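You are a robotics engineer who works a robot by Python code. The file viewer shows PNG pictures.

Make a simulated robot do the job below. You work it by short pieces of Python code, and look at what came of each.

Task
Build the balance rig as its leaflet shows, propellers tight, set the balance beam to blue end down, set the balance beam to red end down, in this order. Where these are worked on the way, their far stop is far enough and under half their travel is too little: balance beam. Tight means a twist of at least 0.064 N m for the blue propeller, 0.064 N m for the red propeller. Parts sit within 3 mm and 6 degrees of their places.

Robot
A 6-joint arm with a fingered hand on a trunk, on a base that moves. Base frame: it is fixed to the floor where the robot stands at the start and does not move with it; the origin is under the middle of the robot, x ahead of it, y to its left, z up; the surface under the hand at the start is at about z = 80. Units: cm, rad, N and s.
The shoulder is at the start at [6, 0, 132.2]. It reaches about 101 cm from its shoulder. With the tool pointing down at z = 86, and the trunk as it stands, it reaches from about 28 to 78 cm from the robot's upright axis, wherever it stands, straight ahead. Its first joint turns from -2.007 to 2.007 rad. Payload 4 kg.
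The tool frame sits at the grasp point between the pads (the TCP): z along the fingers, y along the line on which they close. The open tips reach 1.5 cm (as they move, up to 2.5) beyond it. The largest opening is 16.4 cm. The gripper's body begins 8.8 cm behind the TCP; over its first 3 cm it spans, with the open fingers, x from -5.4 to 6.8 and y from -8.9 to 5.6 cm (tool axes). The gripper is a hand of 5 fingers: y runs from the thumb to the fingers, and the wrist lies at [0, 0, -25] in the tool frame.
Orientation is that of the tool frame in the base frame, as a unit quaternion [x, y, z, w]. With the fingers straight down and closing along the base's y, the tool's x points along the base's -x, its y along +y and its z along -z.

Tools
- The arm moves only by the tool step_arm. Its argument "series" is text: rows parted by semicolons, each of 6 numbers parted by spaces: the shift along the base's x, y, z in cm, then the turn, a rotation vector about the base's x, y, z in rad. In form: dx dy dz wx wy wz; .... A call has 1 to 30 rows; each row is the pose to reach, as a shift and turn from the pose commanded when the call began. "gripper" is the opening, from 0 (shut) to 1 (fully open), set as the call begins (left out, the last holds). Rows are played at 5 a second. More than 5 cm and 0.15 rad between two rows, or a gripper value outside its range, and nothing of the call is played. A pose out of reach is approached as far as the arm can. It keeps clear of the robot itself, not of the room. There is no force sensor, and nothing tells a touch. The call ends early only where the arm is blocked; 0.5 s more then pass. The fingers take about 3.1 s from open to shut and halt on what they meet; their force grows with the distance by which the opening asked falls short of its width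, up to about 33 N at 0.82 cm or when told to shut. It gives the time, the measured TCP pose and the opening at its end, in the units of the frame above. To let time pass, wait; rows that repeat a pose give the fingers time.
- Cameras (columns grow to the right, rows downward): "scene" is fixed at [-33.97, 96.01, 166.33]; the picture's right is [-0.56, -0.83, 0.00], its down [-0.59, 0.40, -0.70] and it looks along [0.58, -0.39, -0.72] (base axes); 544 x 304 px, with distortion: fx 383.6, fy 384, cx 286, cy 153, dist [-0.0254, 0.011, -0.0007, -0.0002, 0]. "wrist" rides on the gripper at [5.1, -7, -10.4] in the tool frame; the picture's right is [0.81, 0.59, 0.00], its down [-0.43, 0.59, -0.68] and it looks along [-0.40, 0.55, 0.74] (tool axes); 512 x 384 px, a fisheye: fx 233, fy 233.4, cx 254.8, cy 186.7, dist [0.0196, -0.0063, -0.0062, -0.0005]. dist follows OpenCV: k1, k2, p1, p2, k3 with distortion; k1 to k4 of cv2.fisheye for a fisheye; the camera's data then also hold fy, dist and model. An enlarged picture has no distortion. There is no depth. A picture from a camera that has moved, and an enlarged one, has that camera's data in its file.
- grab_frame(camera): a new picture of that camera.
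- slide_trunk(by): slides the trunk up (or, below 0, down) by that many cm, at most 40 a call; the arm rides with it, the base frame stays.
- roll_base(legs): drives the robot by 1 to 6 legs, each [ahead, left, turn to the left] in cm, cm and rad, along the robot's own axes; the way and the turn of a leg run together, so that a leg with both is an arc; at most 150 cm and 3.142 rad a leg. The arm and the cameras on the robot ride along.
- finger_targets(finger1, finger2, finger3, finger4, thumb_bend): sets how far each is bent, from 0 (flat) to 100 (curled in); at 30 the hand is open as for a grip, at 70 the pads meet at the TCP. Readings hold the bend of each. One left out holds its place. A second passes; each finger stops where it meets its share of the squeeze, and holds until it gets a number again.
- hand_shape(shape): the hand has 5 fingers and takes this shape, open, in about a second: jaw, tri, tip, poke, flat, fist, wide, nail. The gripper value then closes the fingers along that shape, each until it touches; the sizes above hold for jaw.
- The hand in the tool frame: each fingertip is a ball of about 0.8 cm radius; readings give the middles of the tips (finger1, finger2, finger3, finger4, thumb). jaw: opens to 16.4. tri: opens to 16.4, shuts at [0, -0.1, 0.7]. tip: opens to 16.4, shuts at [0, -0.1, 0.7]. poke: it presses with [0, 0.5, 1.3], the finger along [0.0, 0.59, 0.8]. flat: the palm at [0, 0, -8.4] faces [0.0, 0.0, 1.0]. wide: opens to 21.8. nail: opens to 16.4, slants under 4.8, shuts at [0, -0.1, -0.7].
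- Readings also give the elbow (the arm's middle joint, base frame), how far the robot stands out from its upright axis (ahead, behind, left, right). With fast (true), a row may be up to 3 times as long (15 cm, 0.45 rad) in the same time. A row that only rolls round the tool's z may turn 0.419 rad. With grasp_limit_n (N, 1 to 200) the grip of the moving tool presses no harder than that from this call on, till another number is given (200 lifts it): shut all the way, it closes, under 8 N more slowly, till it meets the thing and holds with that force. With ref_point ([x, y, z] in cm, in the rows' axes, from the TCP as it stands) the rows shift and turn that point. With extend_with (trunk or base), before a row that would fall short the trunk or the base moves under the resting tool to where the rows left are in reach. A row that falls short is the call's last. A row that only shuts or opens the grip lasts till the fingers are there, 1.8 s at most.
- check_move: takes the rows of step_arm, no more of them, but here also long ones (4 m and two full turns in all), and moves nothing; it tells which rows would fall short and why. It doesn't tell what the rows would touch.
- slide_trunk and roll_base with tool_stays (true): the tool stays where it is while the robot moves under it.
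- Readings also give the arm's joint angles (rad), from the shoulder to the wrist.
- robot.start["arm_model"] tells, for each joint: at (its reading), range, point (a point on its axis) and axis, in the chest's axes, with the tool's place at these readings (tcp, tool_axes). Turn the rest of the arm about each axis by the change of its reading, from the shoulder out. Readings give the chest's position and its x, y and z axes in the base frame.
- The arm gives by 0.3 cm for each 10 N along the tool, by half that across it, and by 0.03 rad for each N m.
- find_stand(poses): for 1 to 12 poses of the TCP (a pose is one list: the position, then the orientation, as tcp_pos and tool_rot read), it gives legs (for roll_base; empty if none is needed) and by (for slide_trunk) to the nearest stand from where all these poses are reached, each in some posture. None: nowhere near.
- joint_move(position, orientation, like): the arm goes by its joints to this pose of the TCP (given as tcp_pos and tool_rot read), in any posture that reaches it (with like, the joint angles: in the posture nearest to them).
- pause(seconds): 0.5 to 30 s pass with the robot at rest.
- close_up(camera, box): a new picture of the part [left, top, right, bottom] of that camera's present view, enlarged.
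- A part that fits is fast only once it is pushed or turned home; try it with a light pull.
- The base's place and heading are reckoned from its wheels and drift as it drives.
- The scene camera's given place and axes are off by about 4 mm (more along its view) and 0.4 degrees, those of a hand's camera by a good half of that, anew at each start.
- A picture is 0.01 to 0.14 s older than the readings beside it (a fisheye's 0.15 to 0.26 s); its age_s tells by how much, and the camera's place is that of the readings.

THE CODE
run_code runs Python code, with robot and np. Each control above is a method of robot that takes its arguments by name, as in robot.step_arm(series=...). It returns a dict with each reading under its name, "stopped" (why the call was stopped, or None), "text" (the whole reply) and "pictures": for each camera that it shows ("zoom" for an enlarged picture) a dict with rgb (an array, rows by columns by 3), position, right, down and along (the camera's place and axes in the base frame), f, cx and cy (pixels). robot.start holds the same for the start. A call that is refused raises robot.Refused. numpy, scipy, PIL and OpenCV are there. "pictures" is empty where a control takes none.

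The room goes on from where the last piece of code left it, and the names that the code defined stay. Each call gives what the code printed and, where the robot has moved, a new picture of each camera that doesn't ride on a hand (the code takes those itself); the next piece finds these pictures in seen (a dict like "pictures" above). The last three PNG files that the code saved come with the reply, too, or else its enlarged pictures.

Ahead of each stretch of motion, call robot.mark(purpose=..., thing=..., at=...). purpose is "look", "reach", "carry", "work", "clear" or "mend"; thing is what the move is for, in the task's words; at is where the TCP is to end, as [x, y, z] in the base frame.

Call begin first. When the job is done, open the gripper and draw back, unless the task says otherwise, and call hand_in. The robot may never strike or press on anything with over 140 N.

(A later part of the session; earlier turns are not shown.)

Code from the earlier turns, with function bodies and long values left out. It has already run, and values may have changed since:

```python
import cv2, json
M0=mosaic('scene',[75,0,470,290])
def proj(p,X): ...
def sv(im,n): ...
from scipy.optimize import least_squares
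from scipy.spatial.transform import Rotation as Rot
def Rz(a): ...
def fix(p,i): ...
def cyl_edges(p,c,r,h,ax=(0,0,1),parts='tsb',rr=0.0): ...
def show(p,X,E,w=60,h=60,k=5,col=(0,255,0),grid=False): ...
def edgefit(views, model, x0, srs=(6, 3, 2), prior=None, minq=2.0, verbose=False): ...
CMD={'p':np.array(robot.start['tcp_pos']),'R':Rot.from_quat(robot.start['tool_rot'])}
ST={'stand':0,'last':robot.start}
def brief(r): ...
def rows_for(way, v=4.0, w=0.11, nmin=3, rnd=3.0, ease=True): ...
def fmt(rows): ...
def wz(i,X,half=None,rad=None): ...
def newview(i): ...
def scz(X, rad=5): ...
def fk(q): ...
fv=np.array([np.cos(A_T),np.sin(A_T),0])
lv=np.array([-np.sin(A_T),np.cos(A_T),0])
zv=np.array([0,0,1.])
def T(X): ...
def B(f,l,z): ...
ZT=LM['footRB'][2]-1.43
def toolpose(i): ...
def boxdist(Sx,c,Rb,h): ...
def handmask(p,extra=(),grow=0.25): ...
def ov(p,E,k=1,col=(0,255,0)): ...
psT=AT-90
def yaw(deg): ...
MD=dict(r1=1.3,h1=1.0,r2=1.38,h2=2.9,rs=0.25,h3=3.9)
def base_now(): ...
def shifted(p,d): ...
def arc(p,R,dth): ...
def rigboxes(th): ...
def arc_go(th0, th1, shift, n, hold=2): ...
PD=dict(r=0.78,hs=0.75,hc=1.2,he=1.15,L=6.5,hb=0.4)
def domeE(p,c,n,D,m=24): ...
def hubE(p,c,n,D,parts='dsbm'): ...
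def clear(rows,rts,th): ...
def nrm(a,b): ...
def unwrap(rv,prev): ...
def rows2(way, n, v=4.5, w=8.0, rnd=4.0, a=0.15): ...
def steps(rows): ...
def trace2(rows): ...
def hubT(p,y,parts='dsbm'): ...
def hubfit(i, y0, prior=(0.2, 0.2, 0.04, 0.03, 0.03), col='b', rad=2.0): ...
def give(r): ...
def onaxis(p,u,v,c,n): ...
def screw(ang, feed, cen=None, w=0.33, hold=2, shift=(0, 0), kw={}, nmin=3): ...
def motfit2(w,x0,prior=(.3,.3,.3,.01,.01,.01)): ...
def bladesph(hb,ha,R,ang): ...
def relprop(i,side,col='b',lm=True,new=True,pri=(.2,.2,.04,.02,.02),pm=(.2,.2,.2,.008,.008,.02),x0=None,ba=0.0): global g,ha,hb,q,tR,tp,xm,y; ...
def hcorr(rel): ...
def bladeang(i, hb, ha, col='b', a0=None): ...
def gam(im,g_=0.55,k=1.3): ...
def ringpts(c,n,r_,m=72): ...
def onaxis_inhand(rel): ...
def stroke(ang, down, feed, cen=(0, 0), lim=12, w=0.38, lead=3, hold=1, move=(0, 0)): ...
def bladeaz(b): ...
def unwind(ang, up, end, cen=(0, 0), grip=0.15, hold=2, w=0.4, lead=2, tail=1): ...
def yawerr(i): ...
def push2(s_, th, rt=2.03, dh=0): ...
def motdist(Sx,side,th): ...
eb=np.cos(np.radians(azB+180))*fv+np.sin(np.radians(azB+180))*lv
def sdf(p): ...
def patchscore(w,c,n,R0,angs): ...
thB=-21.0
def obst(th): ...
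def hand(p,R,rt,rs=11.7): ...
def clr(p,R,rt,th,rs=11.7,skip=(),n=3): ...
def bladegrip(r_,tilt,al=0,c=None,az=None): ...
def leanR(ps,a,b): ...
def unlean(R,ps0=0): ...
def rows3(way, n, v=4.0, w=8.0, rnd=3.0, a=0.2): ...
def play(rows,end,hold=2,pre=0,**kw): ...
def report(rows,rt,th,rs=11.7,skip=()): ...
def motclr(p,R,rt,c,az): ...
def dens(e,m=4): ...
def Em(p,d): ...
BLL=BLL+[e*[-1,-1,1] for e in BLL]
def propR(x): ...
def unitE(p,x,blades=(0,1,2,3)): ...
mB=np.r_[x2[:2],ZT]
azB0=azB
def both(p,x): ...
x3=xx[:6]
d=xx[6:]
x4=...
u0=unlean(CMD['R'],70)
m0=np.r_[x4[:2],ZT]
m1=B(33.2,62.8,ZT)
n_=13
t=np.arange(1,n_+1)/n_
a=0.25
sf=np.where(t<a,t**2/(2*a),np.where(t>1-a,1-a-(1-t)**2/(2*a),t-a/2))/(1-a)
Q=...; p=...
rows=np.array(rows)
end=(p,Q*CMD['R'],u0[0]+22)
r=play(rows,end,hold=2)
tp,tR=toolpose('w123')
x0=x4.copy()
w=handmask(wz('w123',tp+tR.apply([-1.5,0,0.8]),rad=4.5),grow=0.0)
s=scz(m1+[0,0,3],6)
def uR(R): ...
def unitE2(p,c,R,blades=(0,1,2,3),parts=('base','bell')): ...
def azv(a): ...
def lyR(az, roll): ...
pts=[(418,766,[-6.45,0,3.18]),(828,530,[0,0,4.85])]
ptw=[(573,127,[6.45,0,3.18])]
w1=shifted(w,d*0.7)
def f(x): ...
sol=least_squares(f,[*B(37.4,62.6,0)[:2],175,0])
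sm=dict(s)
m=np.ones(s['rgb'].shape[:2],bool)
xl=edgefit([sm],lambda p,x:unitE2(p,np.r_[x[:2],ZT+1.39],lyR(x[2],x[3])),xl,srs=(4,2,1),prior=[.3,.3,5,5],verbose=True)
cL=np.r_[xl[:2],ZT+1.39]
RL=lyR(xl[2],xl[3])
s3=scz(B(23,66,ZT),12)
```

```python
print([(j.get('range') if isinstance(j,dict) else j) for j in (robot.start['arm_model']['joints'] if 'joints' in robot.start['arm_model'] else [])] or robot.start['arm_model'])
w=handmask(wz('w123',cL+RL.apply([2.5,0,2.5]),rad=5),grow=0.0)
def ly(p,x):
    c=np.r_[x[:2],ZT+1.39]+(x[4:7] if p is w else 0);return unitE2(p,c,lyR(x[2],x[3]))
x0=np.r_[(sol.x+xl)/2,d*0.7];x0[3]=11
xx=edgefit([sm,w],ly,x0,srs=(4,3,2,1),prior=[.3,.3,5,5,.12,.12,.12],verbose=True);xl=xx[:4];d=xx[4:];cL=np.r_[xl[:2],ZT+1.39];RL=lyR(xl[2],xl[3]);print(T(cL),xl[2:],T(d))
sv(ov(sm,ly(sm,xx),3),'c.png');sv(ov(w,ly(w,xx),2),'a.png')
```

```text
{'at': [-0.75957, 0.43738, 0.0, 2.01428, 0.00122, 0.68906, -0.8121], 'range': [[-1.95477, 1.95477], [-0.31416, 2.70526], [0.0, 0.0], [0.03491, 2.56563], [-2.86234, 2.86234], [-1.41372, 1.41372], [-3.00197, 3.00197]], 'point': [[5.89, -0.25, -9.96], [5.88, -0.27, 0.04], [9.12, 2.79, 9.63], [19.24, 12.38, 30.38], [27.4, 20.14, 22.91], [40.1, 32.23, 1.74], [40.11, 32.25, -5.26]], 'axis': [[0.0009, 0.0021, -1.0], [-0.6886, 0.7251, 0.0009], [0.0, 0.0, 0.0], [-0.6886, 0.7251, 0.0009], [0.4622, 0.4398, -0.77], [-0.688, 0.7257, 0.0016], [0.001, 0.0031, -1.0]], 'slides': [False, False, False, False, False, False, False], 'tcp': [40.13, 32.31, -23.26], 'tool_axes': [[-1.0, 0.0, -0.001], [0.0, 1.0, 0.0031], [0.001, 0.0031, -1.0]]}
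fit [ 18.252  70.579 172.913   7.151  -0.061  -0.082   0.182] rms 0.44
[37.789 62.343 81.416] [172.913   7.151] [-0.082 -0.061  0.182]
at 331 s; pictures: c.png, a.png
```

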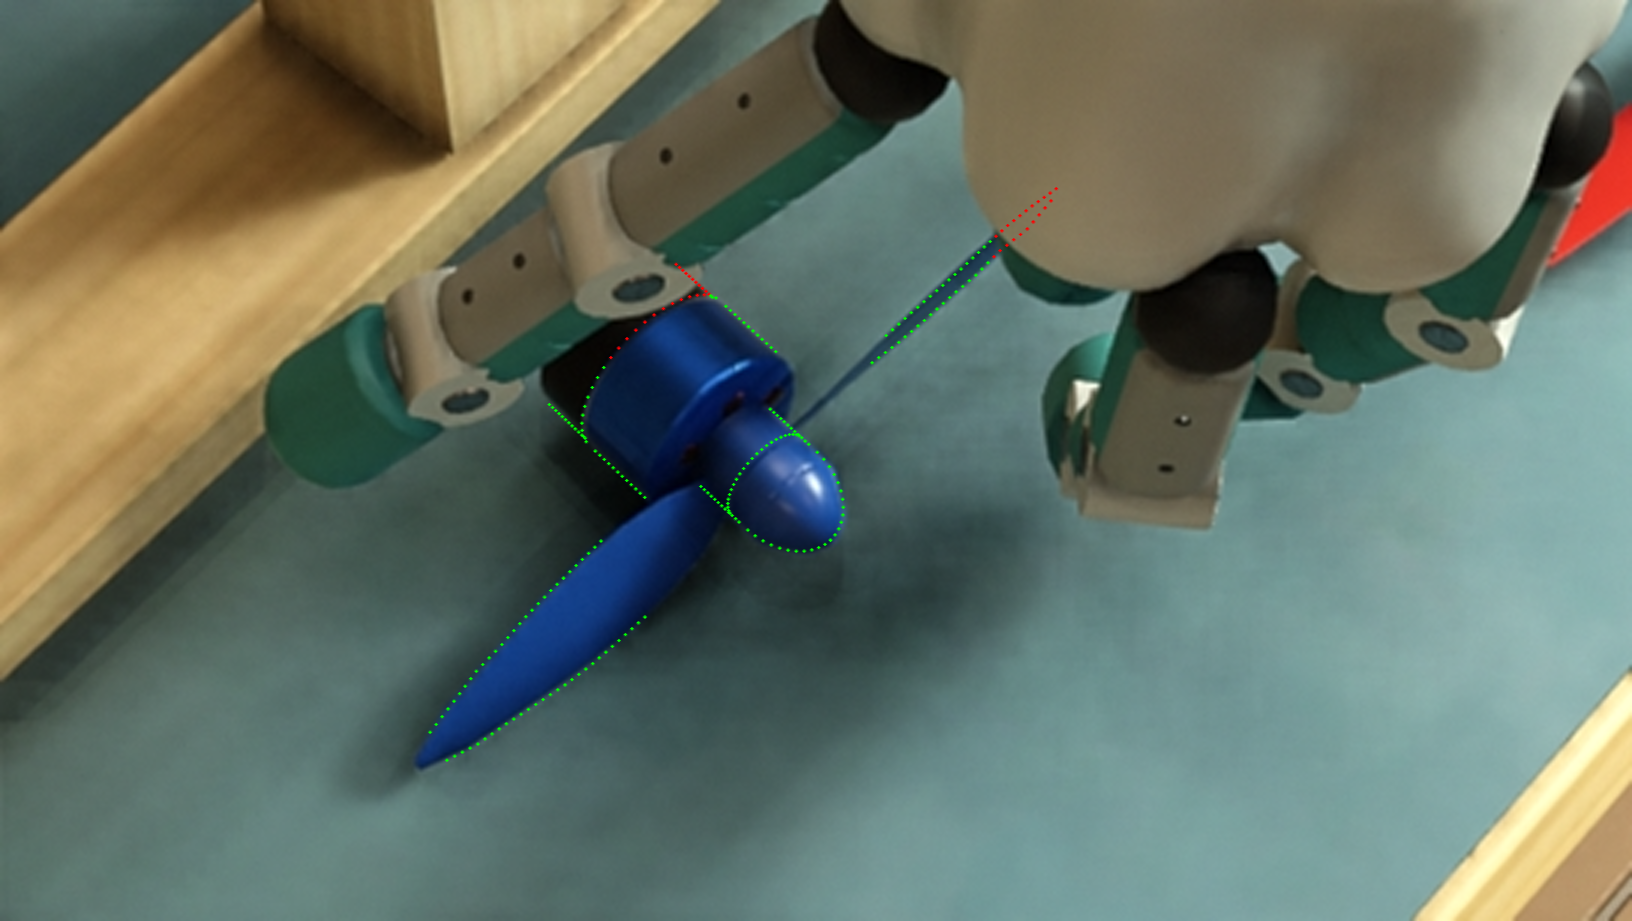

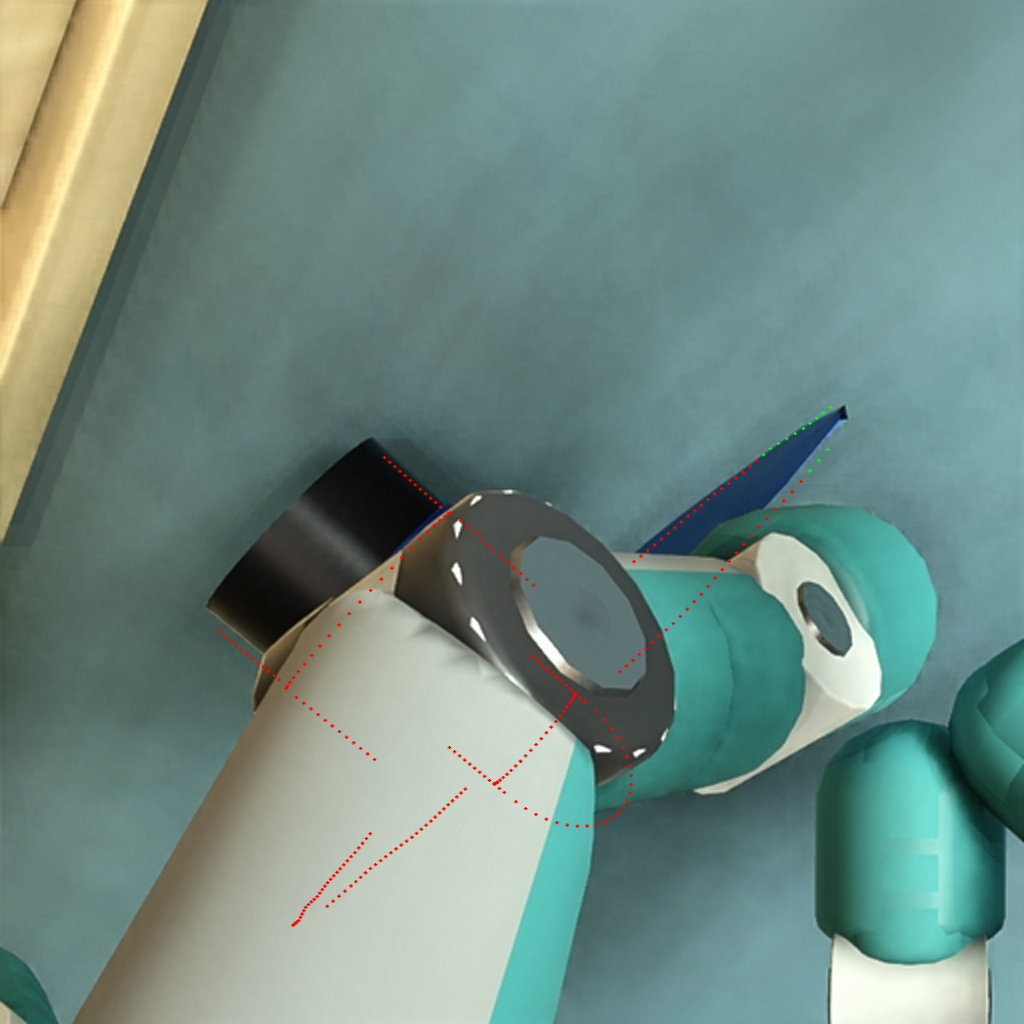

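```python
RL=lyR(172,10);cL=B(37.8,62.25,ZT+1.39)
def ikc(p,R,q0):
    b,zc=base_now();Rb=Rz(b[2]);pl=Rb.T@(np.asarray(p)-[b[0],b[1],zc]);Rl=Rb.T@R.as_matrix()
    def f(y):
        t,Rm,_=fk(np.r_[y[:2],0,y[2:]]);return np.r_[t-pl,20*Rot.from_matrix(Rm@Rl.T).as_rotvec()]
    s_=least_squares(f,q0);return s_.x
def qnow(): q=ST['last']['joint angles'];return np.array(q[:2]+q[3:])
def report(rows,rt,th,rs=11.7,skip=(),extra=None,every=1):
    q=qnow()
    for j,rw in enumerate(rows):
        p=CMD['p']+rw[:3];R=Rot.from_rotvec(rw[3:])*CMD['R'];q=ikc(p,R,q)
        if j%every==0 or j==len(rows)-1: print(j+1,T(p).round(1),q.round(2),clr(p,R,rt,th,rs,skip,2),extra(p,R) if extra else '')
    print(steps(rows),robot.check_move(series=fmt(rows))['text'].split('\n')[0]);return q
def platepose(c,R_,r_=4.2,lean=16,zc=0.5):
    n=R_.apply([0,0,1]);az=np.degrees(np.arctan2(n@lv,n@fv));R=Rot.from_rotvec(np.radians(lean)*np.cross(zv,azv(az)))*yaw(psT+az)
    return c+R_.apply([r_,0,3.18])-R.apply([0,0,zc]),R
pP,RPp=platepose(cL,RL);print(T(pP),T(RPp.apply([0,1,0])),T(RPp.apply([0,0,-1])),clr(pP,RPp,1.9,thB,n=4),unlean(RPp,90))
print('blade in hand',[RPp.inv().apply(cL+RL.apply(BLL[k][12:21:4])-pP).round(2).tolist() for k in(0,1)])
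INc=RPp.inv().apply(cL-pP);INr=RPp.inv()*RL;print(INc,INr.apply([0,0,1]))
def unitlow(p,R):
    R_=R*INr;c=p+R.apply(INc);P=np.vstack([ringpts(c,R_.apply([0,0,1]),1.36,36),ringpts(c+R_.apply([0,0,2.5]),R_.apply([0,0,1]),1.39,36),c+R_.apply(np.vstack(BLL))]);return round(float(P[:,2].min()-ZT),2),round(float(np.degrees(np.arccos(R_.apply([0,0,1])[2]))),1)
def placepose(baz,al,xy):
    R=Rot.from_rotvec(np.radians(al)*np.cross(zv,azv(baz)))*yaw(psT+baz+180);p=B(*xy,85);p[2]-=unitlow(p,R)[0];return p,R
q=qnow();q=ikc(pP,RPp,q);print(q)
for baz,xy in((185,(31.5,68)),(170,(31.5,68)),(200,(31.5,70))):
  for al in(52,56):
    p,R=placepose(baz,al,xy);print(baz,al,T(p).round(1),T(p+R.apply(INc)).round(1),unitlow(p,R),clr(p,R,1.4,thB,n=3),ikc(p,R,[-1.6,0.8,2.0,-2.0,1.0,2.8]).round(2))
```

```text
[33.939 58.616 82.626] [-0.952  0.134 -0.276] [-0.273  0.038  0.961] [('mat', 0.8), ('rail', 1.4), ('br', 1.7), ('post', 1.7)] (np.float64(98.72268231280412), np.float64(-2.2267696153529664), np.float64(-15.844289099807648))
blade in hand [[[-0.32, 0.06, -0.23], [0.18, 0.01, -0.24], [0.68, -0.04, -0.24]], [[-0.07, -0.02, 1.27], [0.41, -0.02, 1.11], [0.89, -0.06, 0.95]]]
[-4.136 -2.856  2.078] [ 0.     0.961 -0.276]
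[-1.252  1.035  2.092 -1.987  0.272 -0.057]
185 52 [31.5 68.  84.1] [31.7 63.9 80.5] (-0.0, 22.0) [('mat', 0.8), ('rprop', 2.6), ('pink', 5.0)] [-1.71  1.24  1.93 -1.84  0.91  3.18]
185 56 [31.5 68.  84. ] [32.  63.9 80.4] (-0.0, 18.0) [('mat', 0.6), ('rprop', 2.6), ('pink', 4.9)] [-1.73  1.29  1.9  -1.82  0.99  3.19]
170 52 [31.5 68.  84.1] [30.7 63.9 80.5] (0.0, 22.0) [('mat', 0.9), ('rprop', 3.5), ('fL', 5.1)] [-1.72  1.26  1.79 -1.47  0.91  3.02]
170 56 [31.5 68.  84. ] [30.9 63.9 80.5] (0.0, 18.0) [('mat', 0.6), ('rprop', 3.4), ('fL', 5.0)] [-1.74  1.3   1.75 -1.46  0.98  3.03]
200 52 [31.5 70.  84.1] [32.8 66.1 80.5] (0.0, 22.0) [('mat', 0.9), ('rprop', 5.3), ('pink', 6.4)] [-1.66  1.24  2.   -2.18  0.96  3.24]
200 56 [31.5 70.  84. ] [33.  66.2 80.5] (0.0, 18.0) [('mat', 0.6), ('rprop', 5.4), ('pink', 6.4)] [-1.69  1.28  1.98 -2.16  1.04  3.26]
at 331 s; pictures: none, as the robot has not moved
```

```python
for baz,xy in((150,(33,67)),(155,(33,67))):
    p,R=placepose(baz,55,xy);print(baz,T(p).round(1),T(p+R.apply(INc)).round(1),unitlow(p,R),clr(p,R,1.4,thB,n=3),ikc(p,R,[-1.6,0.8,2.0,-2.0,1.0,2.8]).round(2))
ST['off']=tp-d-CMD['p'];print(T(ST['off']))
uP=unlean(RPp,90);hv=pP+RPp.apply([0,0,-2.5])-ST['off']
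rows,end=rows3([(CMD['p']+[0,0,1.7]+0.3*fv,*((np.array(uP)+unlean(CMD['R'],90))/2)),(hv,*uP)],7,v=1,w=6,rnd=0.6,a=0.25)
def unitclr(p,R,rt=1.9):
    Sx=hand(p,R,rt);return round(float(boxdist(Sx,cL+RL.apply([0,0,3.18]),RL.as_matrix(),[6.5,.8,.3])),1),round(float(boxdist(Sx,cL+RL.apply([0,0,1.35]),RL.as_matrix(),[1.3,1.3,1.35])),1)
report(rows,1.9,thB,extra=unitclr)
robot.mark(purpose='mend',thing='blue motor',at=[float(a) for a in pP])
r=play(rows,end,hold=2,gripper=0.134,grasp_limit_n=10)
ST['wv']='w124';newview('w124');tp,tR=toolpose('w124')
w=handmask(wz('w124',cL+RL.apply([2.5,0,2.5]),rad=5),grow=0.0)
s=scz(cL+RL.apply([0,0,2.5]),6)
sv(ov(w,unitE2(w,cL+d,RL),2),'a.png');sv(ov(s,unitE2(s,cL,RL),3),'c.png')
```

```text
150 [33. 67. 84.] [31.  63.4 80.5] (0.0, 19.0) [('fL', -0.5), ('mat', 0.6), ('rail', 3.2)] [-1.67  1.34  1.56 -1.1   1.06  2.88]
155 [33. 67. 84.] [31.3 63.2 80.5] (0.0, 19.0) [('fL', 0.5), ('mat', 0.6), ('rail', 4.2)] [-1.68  1.32  1.62 -1.19  1.02  2.91]
[-0.014  0.149 -0.197]
1 [31.4 58.1 83.9] [-1.25  0.98  2.16 -2.14  0.2   0.24] [('mat', 2.1), ('rprop', 2.7)] (-0.3, 3.4)
2 [31.5 58.1 84.4] [-1.25  0.96  2.17 -2.09  0.21  0.17] [('mat', 2.6), ('rprop', 3.2)] (0.2, 3.5)
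3 [31.7 58.1 85. ] [-1.26  0.95  2.18 -2.03  0.22  0.09] [('mat', 3.2), ('rprop', 3.4)] (0.9, 3.7)
4 [32.  58.2 85.3] [-1.27  0.94  2.18 -1.98  0.24  0.02] [('bolt', 3.4), ('br', 3.5)] (1.2, 3.7)
5 [32.6 58.4 85.3] [-1.27  0.95  2.17 -1.94  0.25 -0.05] [('bolt', 2.8), ('br', 3.0)] (1.3, 3.4)
6 [33.1 58.5 85.2] [-1.27  0.95  2.15 -1.91  0.26 -0.11] [('bolt', 2.3), ('br', 2.5)] (1.4, 2.9)
7 [33.3 58.6 85.2] [-1.27  0.96  2.15 -1.9   0.26 -0.13] [('bolt', 2.1), ('br', 2.4)] (1.2, 2.8)
(np.float64(0.62), np.float64(0.035), np.float64(0.035)) every row is in reach
t 333.1 tcp [15.0, 65.72, 85.19] err [-0.012  0.06  -0.036] [-7.348 11.343 -4.511] open 2.15 stopped None
  q [-1.265, 0.946, 0.0, 2.154, -1.868, 0.255, -0.161] bend [0.0, 65.0, 64.0, 0.0, 65.0] chest [-8.62, 30.11, 132.22]
  tips [[11.25, -3.6, -1.03], [1.13, 1.47, 0.7], [-1.06, 1.44, 0.63], [-11.24, -3.65, -1.07], [-0.02, -1.92, 0.58]]
at 333 s; pictures: scene, a.png, c.png
```

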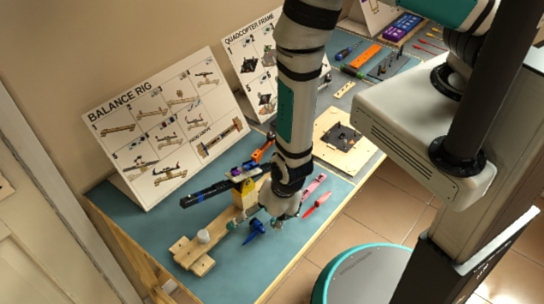

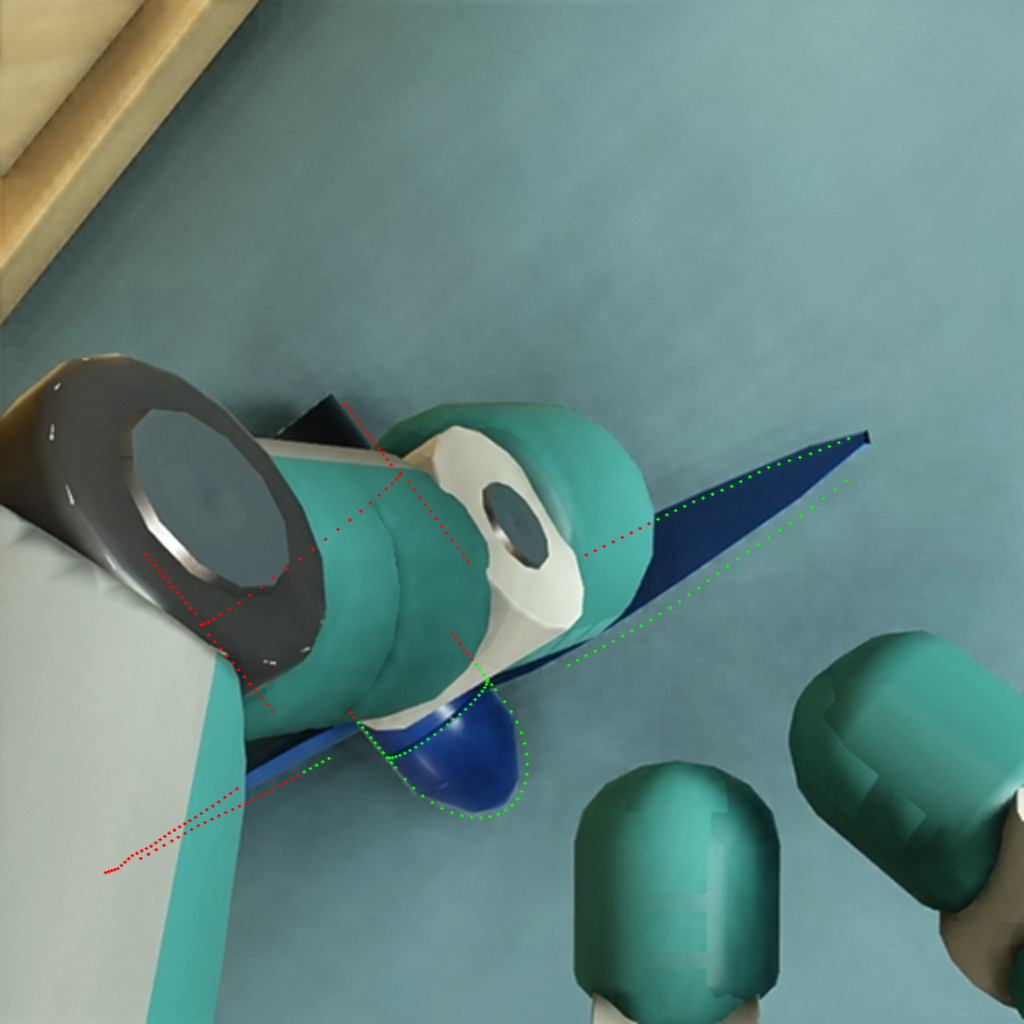

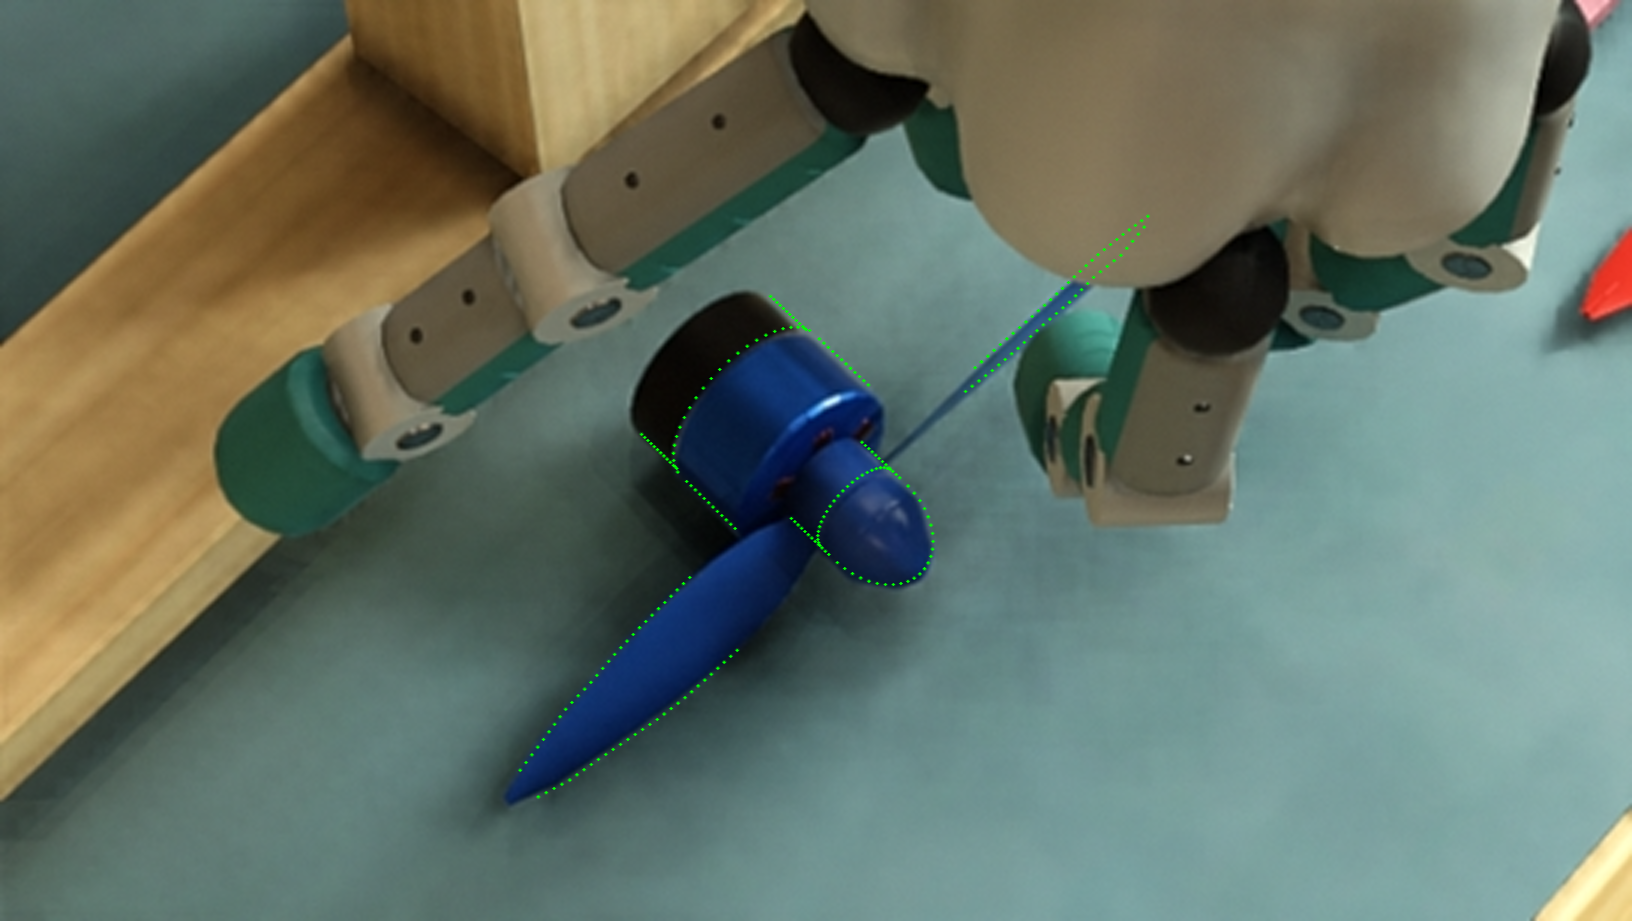

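```python
import inspect
print(ST['last']['fingertips'], ST['last']['tcp_pos'], CMD)
print('d',d,'off',T(ST['off']), 'pP',T(pP),'cL',T(cL))
```

```text
[[11.25, -3.6, -1.03], [1.13, 1.47, 0.7], [-1.06, 1.44, 0.63], [-11.24, -3.65, -1.07], [-0.02, -1.92, 0.58]] [15.0, 65.72, 85.19] {'p': array([15.012, 65.66 , 85.226]), 'R': Rotation.from_matrix(array([[ 0.152, -0.95 ,  0.272],
                            [-0.988, -0.146,  0.042],
                            [-0.   , -0.276, -0.961]])), 'psi': np.float64(98.72268231280395)}
d [-0.061 -0.082  0.182] off [-0.014  0.149 -0.197] pP [33.939 58.616 82.626] cL [37.8   62.25  81.416]
at 333 s; pictures: none, as the robot has not moved
```

```python
W=robot.grab_frame(camera='wrist')['pictures']['wrist']
from PIL import Image
Image.fromarray(W['rgb']).resize((1024,768),Image.BICUBIC).save('a0.png')
w=wz('w124',cL+d+RL.apply([1,0,2]),rad=7.5)
s=scz(cL+RL.apply([0,0,2]),8)
print(w['rgb'].shape,s['rgb'].shape)
Image.fromarray(ov(w,unitE2(w,cL+d,RL),1)).save('a1.png')
Image.fromarray(ov(s,unitE2(s,cL,RL),1)).save('a2.png')
print(toolpose('w124')[0],CMD['p'])
```

```text
(512, 512, 3) (307, 544, 3)
[14.901 65.952 85.141] [15.012 65.66  85.226]
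at 333 s; pictures: a0.png, a1.png, a2.png
```

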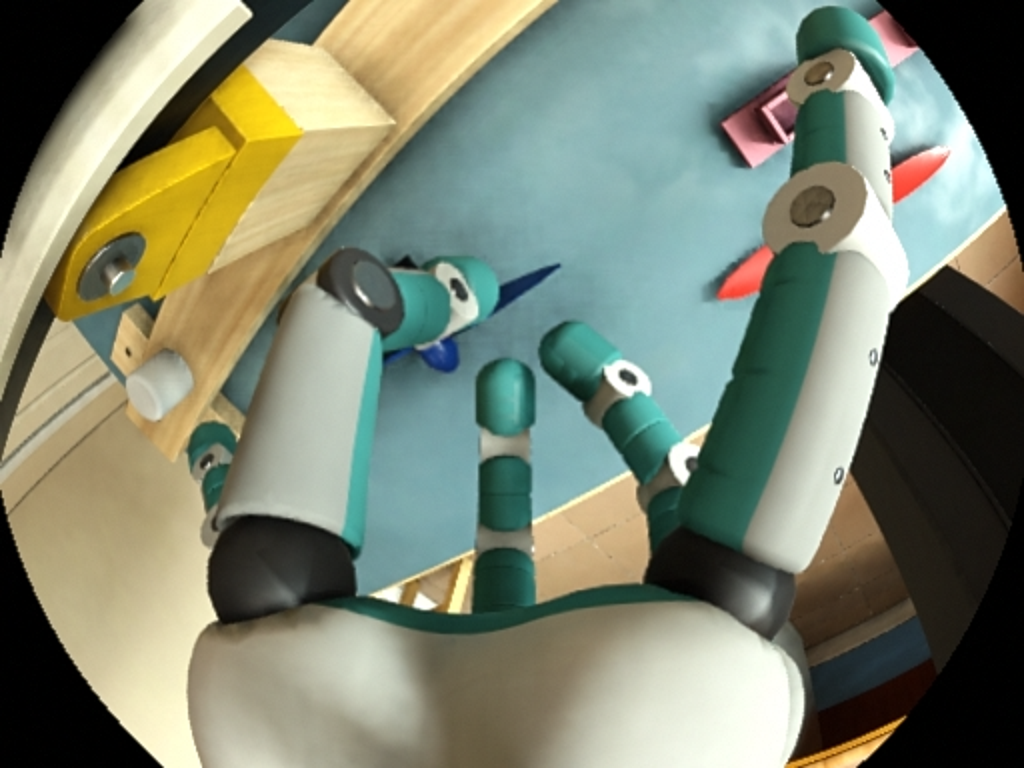

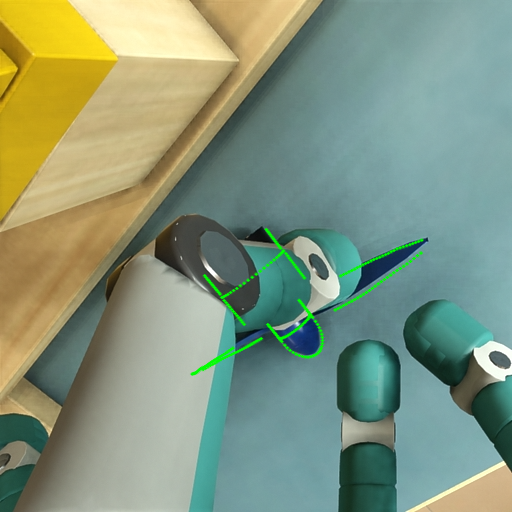

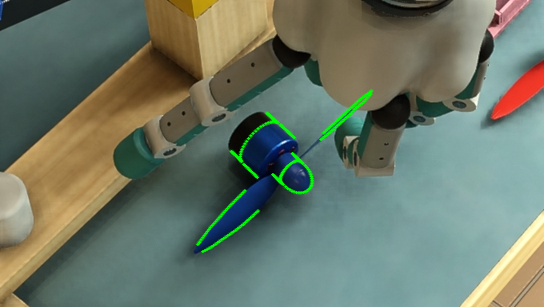

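```python
handmask(w);handmask(s)
x0=np.r_[cL[:2],172,10,d]
xx=edgefit([w,s],ly,x0,srs=(4,3,2),prior=[.15,.15,3,3,.15,.15,.1],verbose=True)
print(T(np.r_[xx[:2],81.42]),xx[2:])
Image.fromarray(np.hstack([show(w,cL+d+RL.apply([2,0,2.5]),ly(w,xx),110,110,3),cv2.resize(show(s,cL+RL.apply([0,0,2.5]),ly(s,xx),110,110,3),(660,660))])).save('a1.png')
cN=np.r_[xx[:2],ZT+1.39];RN=lyR(xx[2],xx[3]);dN=xx[4:7]
tp_,tR_=toolpose('w124')
print('tool',tp_-CMD['p'],(tR_*CMD['R'].inv()).as_rotvec())
pN,RNp=platepose(cN+dN,RN,4.2,16,0.45)
print('target in wrist-world',T(pN),'cmd',T(pN-(tp_-CMD['p'])),'old',T(pP),T(pP-ST['off']),np.degrees((RNp*CMD['R'].inv()).as_rotvec()))
```

```text
fit [ 18.247  70.577 172.24    8.576  -0.063   0.092  -0.187] rms 0.59
[37.784 62.342 81.42 ] [172.24    8.576  -0.063   0.092  -0.187]
tool [-0.111  0.292 -0.085] [-0.006  0.007 -0.005]
target in wrist-world [33.915 58.779 82.288] cmd [33.938 58.467 82.373] old [33.939 58.616 82.626] [33.953 58.467 82.823] [ 0.   -0.    0.24]
at 333 s; pictures: a1.png
```

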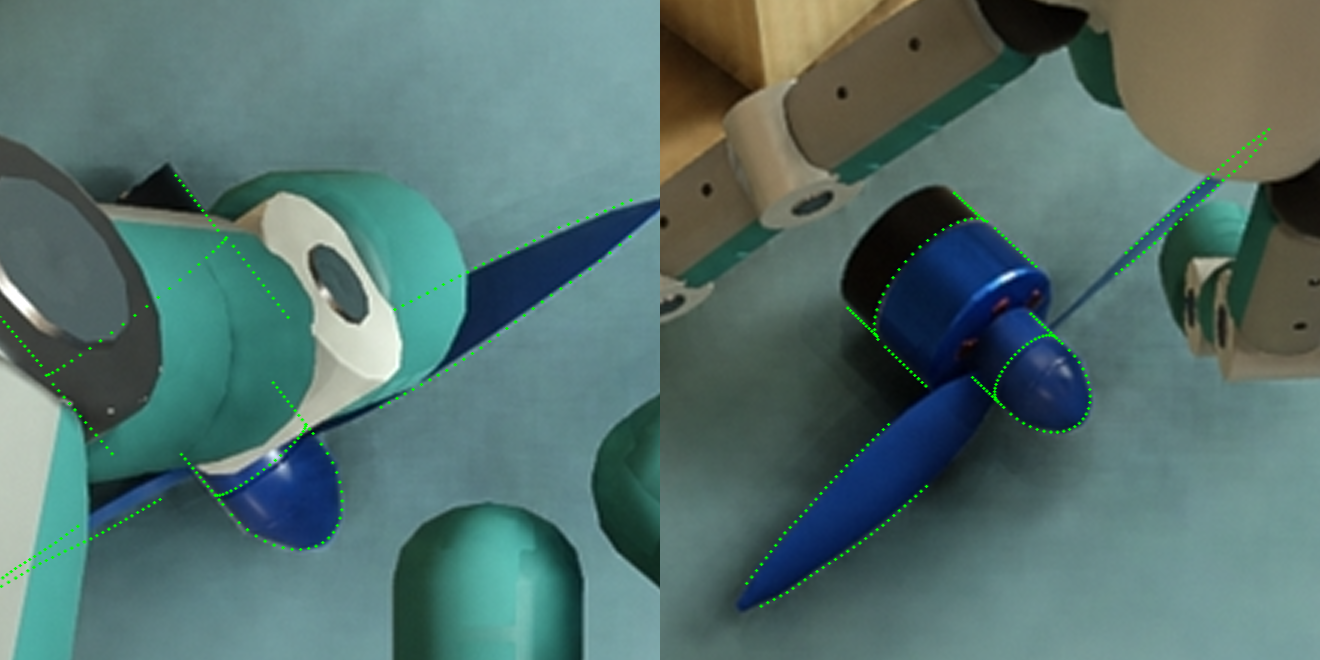

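```python
pC=B(33.95,58.47,82.58)
rows,p_,R_=rows_for([(pC,RNp)],n=6) if 'n' in inspect.signature(rows_for).parameters else (None,None,None)
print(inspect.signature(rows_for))
u=unlean(RNp,CMD['psi'])
rows,end=rows3([(pC,*u)],6)
report(rows,1.9,thB,every=2)
robot.mark(purpose='mend',thing='blue motor',at=[float(a) for a in pC])
r=play(rows,end,hold=1)
W=newview('w125');ST['wv']='w125'
w=wz('w125',cN+dN+RN.apply([2.5,0,2.5]),rad=6);s=scz(cN+RN.apply([1,0,2]),7)
Image.fromarray(np.hstack([cv2.resize(ov(w,ly(w,xx),1),(768,768)),])).save('a1.png')
Image.fromarray(cv2.resize(s['rgb'],None,fx=2,fy=2,interpolation=cv2.INTER_CUBIC)).save('a2.png')
```

```text
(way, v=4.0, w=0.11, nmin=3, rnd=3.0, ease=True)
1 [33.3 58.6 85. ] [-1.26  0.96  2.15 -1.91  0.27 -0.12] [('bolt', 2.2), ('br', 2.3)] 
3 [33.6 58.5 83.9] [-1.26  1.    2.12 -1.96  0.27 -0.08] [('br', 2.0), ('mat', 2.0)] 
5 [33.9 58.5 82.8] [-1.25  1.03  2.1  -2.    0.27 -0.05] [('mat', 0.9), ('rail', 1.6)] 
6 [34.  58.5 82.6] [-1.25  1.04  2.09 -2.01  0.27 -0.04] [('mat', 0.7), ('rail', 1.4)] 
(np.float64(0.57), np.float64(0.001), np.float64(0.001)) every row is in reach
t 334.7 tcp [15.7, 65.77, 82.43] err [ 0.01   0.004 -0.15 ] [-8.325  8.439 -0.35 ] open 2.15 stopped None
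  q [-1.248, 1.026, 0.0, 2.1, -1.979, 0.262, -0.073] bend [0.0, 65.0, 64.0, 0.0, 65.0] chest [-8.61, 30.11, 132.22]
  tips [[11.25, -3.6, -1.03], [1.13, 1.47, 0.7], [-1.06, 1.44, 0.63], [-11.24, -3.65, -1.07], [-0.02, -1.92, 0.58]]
at 335 s; pictures: scene, a1.png, a2.png
```

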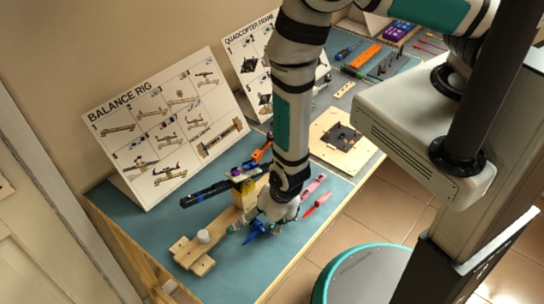

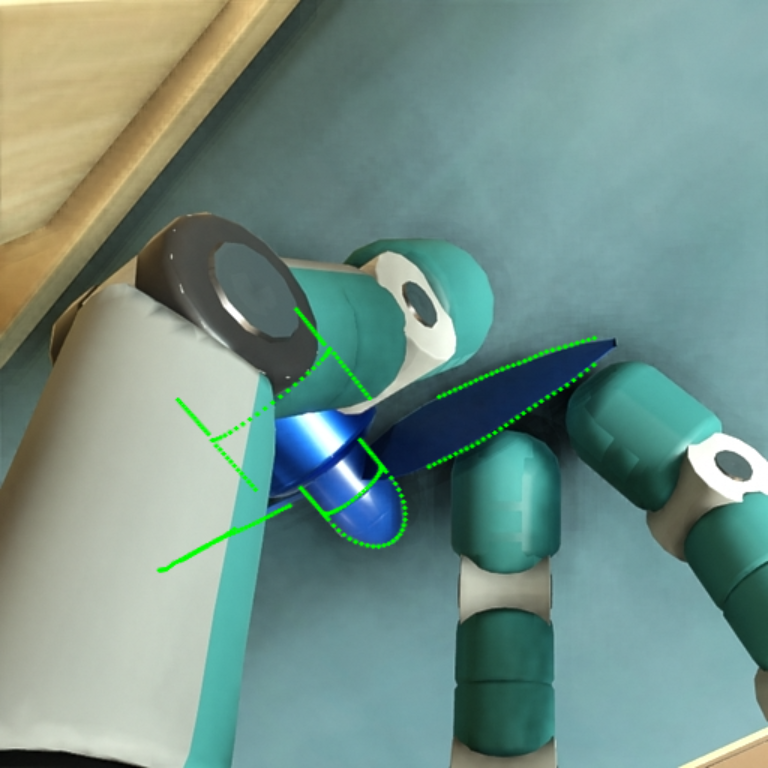

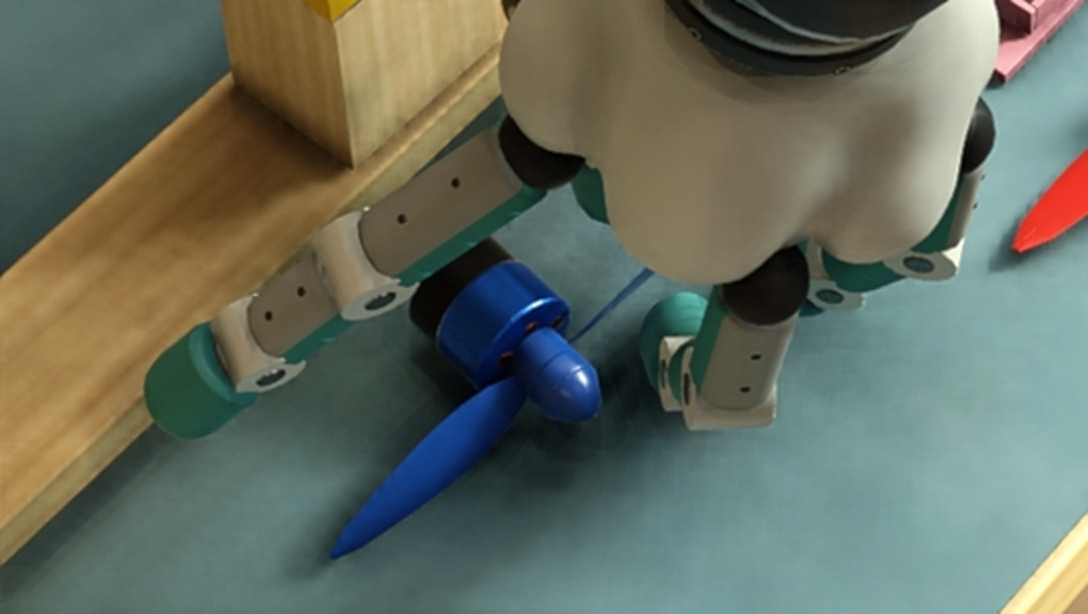

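```python
handmask(w);handmask(s)
for pri in ([.15,.15,3,3,.2,.2,.3],):
    x2=edgefit([w,s],ly,xx,srs=(3,2,2),prior=pri,verbose=True)
tp_,tR_=toolpose('w125')
c2=np.r_[x2[:2],ZT+1.39]+x2[4:7];R2=lyR(x2[2],x2[3])
for k in range(4):
    P=tR_.inv().apply(c2+R2.apply(BLL[k])-tp_)
    print(k,P[::max(len(P)//6,1)].round(2).tolist())
print('base in tool',tR_.inv().apply(c2-tp_),'axis',tR_.inv().apply(R2.apply([0,0,1])))
Image.fromarray(np.hstack([show(w,c2+R2.apply([3,0,3]),ly(w,x2),130,110,3),cv2.resize(show(s,cL+RL.apply([0,0,2.5]),ly(s,x2),110,110,3),(660,660))])).save('a1.png')
```

```text
fit [ 18.255  70.528 172.1     8.709  -0.139   0.253  -0.345] rms 0.47
0 [[-1.99, 0.26, 0.21], [-1.5, 0.24, 0.13], [-1.0, 0.23, 0.08], [-0.5, 0.2, 0.05], [0.0, 0.15, 0.06], [0.51, 0.11, 0.07], [1.02, 0.1, 0.09], [1.54, 0.09, 0.21]]
1 [[-1.77, 0.09, 1.84], [-1.27, 0.11, 1.77], [-0.78, 0.11, 1.68], [-0.29, 0.1, 1.56], [0.2, 0.11, 1.41], [0.68, 0.07, 1.27], [1.16, 0.1, 1.1], [1.63, 0.05, 0.83]]
2 [[-6.71, 0.86, 2.41], [-7.2, 0.88, 2.48], [-7.7, 0.9, 2.54], [-8.2, 0.88, 2.57], [-8.71, 0.84, 2.6], [-9.21, 0.8, 2.61], [-9.72, 0.77, 2.59], [-10.24, 0.7, 2.5]]
3 [[-6.93, -0.12, 1.09], [-7.43, -0.07, 1.14], [-7.92, -0.02, 1.22], [-8.41, 0.03, 1.33], [-8.9, 0.11, 1.45], [-9.38, 0.15, 1.6], [-9.86, 0.27, 1.73], [-10.33, 0.35, 1.98]]
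base in tool [-4.347 -2.777  2.226] axis [-0.001  0.964 -0.265]
at 335 s; pictures: a1.png
```

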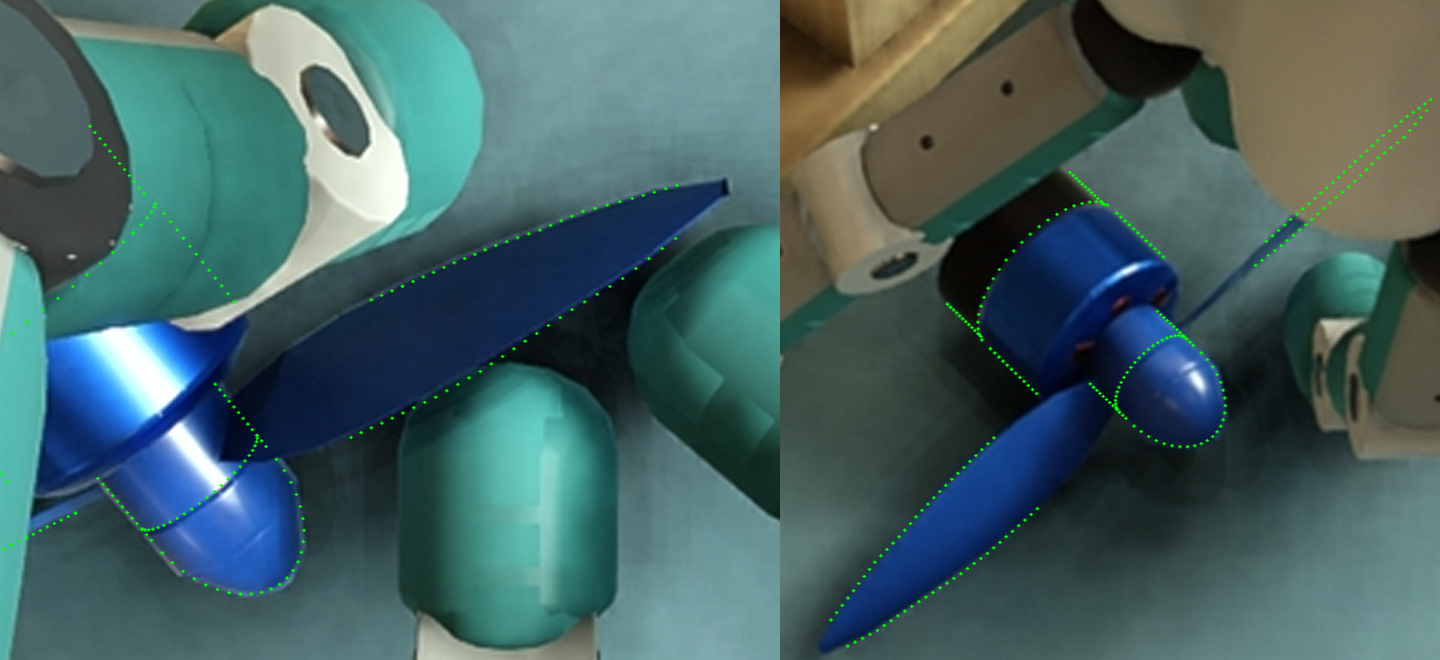

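```python
r=robot.step_arm(series=fmt(np.zeros((3,6))),gripper=0.0,grasp_limit_n=12);brief(r);print(r['fingertips'])
W=newview('w126');ST['wv']='w126'
w=wz('w126',c2+R2.apply([2.5,0,2.5]),rad=6);s=scz(cN+RN.apply([1,0,2]),7)
Image.fromarray(np.hstack([cv2.resize(ov(w,ly(w,x2),1),(768,768)),])).save('a1.png')
Image.fromarray(cv2.resize(ov(s,ly(s,x2),1),None,fx=2,fy=2,interpolation=cv2.INTER_CUBIC)).save('a2.png')
```

```text
t 336.8 tcp [15.7, 65.75, 82.43] err [ 0.01  -0.016 -0.15 ] [-8.546 11.231 -0.32 ] open 0.0 stopped None
  q [-1.248, 1.026, 0.0, 2.1, -1.979, 0.262, -0.073] bend [21.0, 70.0, 69.0, 20.0, 71.0] chest [-8.61, 30.12, 132.22]
[[9.72, -3.05, 0.15], [0.59, 0.6, 0.58], [-0.57, 0.54, 0.75], [-9.7, -3.25, 0.08], [0.0, -0.65, 0.51]]
at 337 s; pictures: scene, a1.png, a2.png
```

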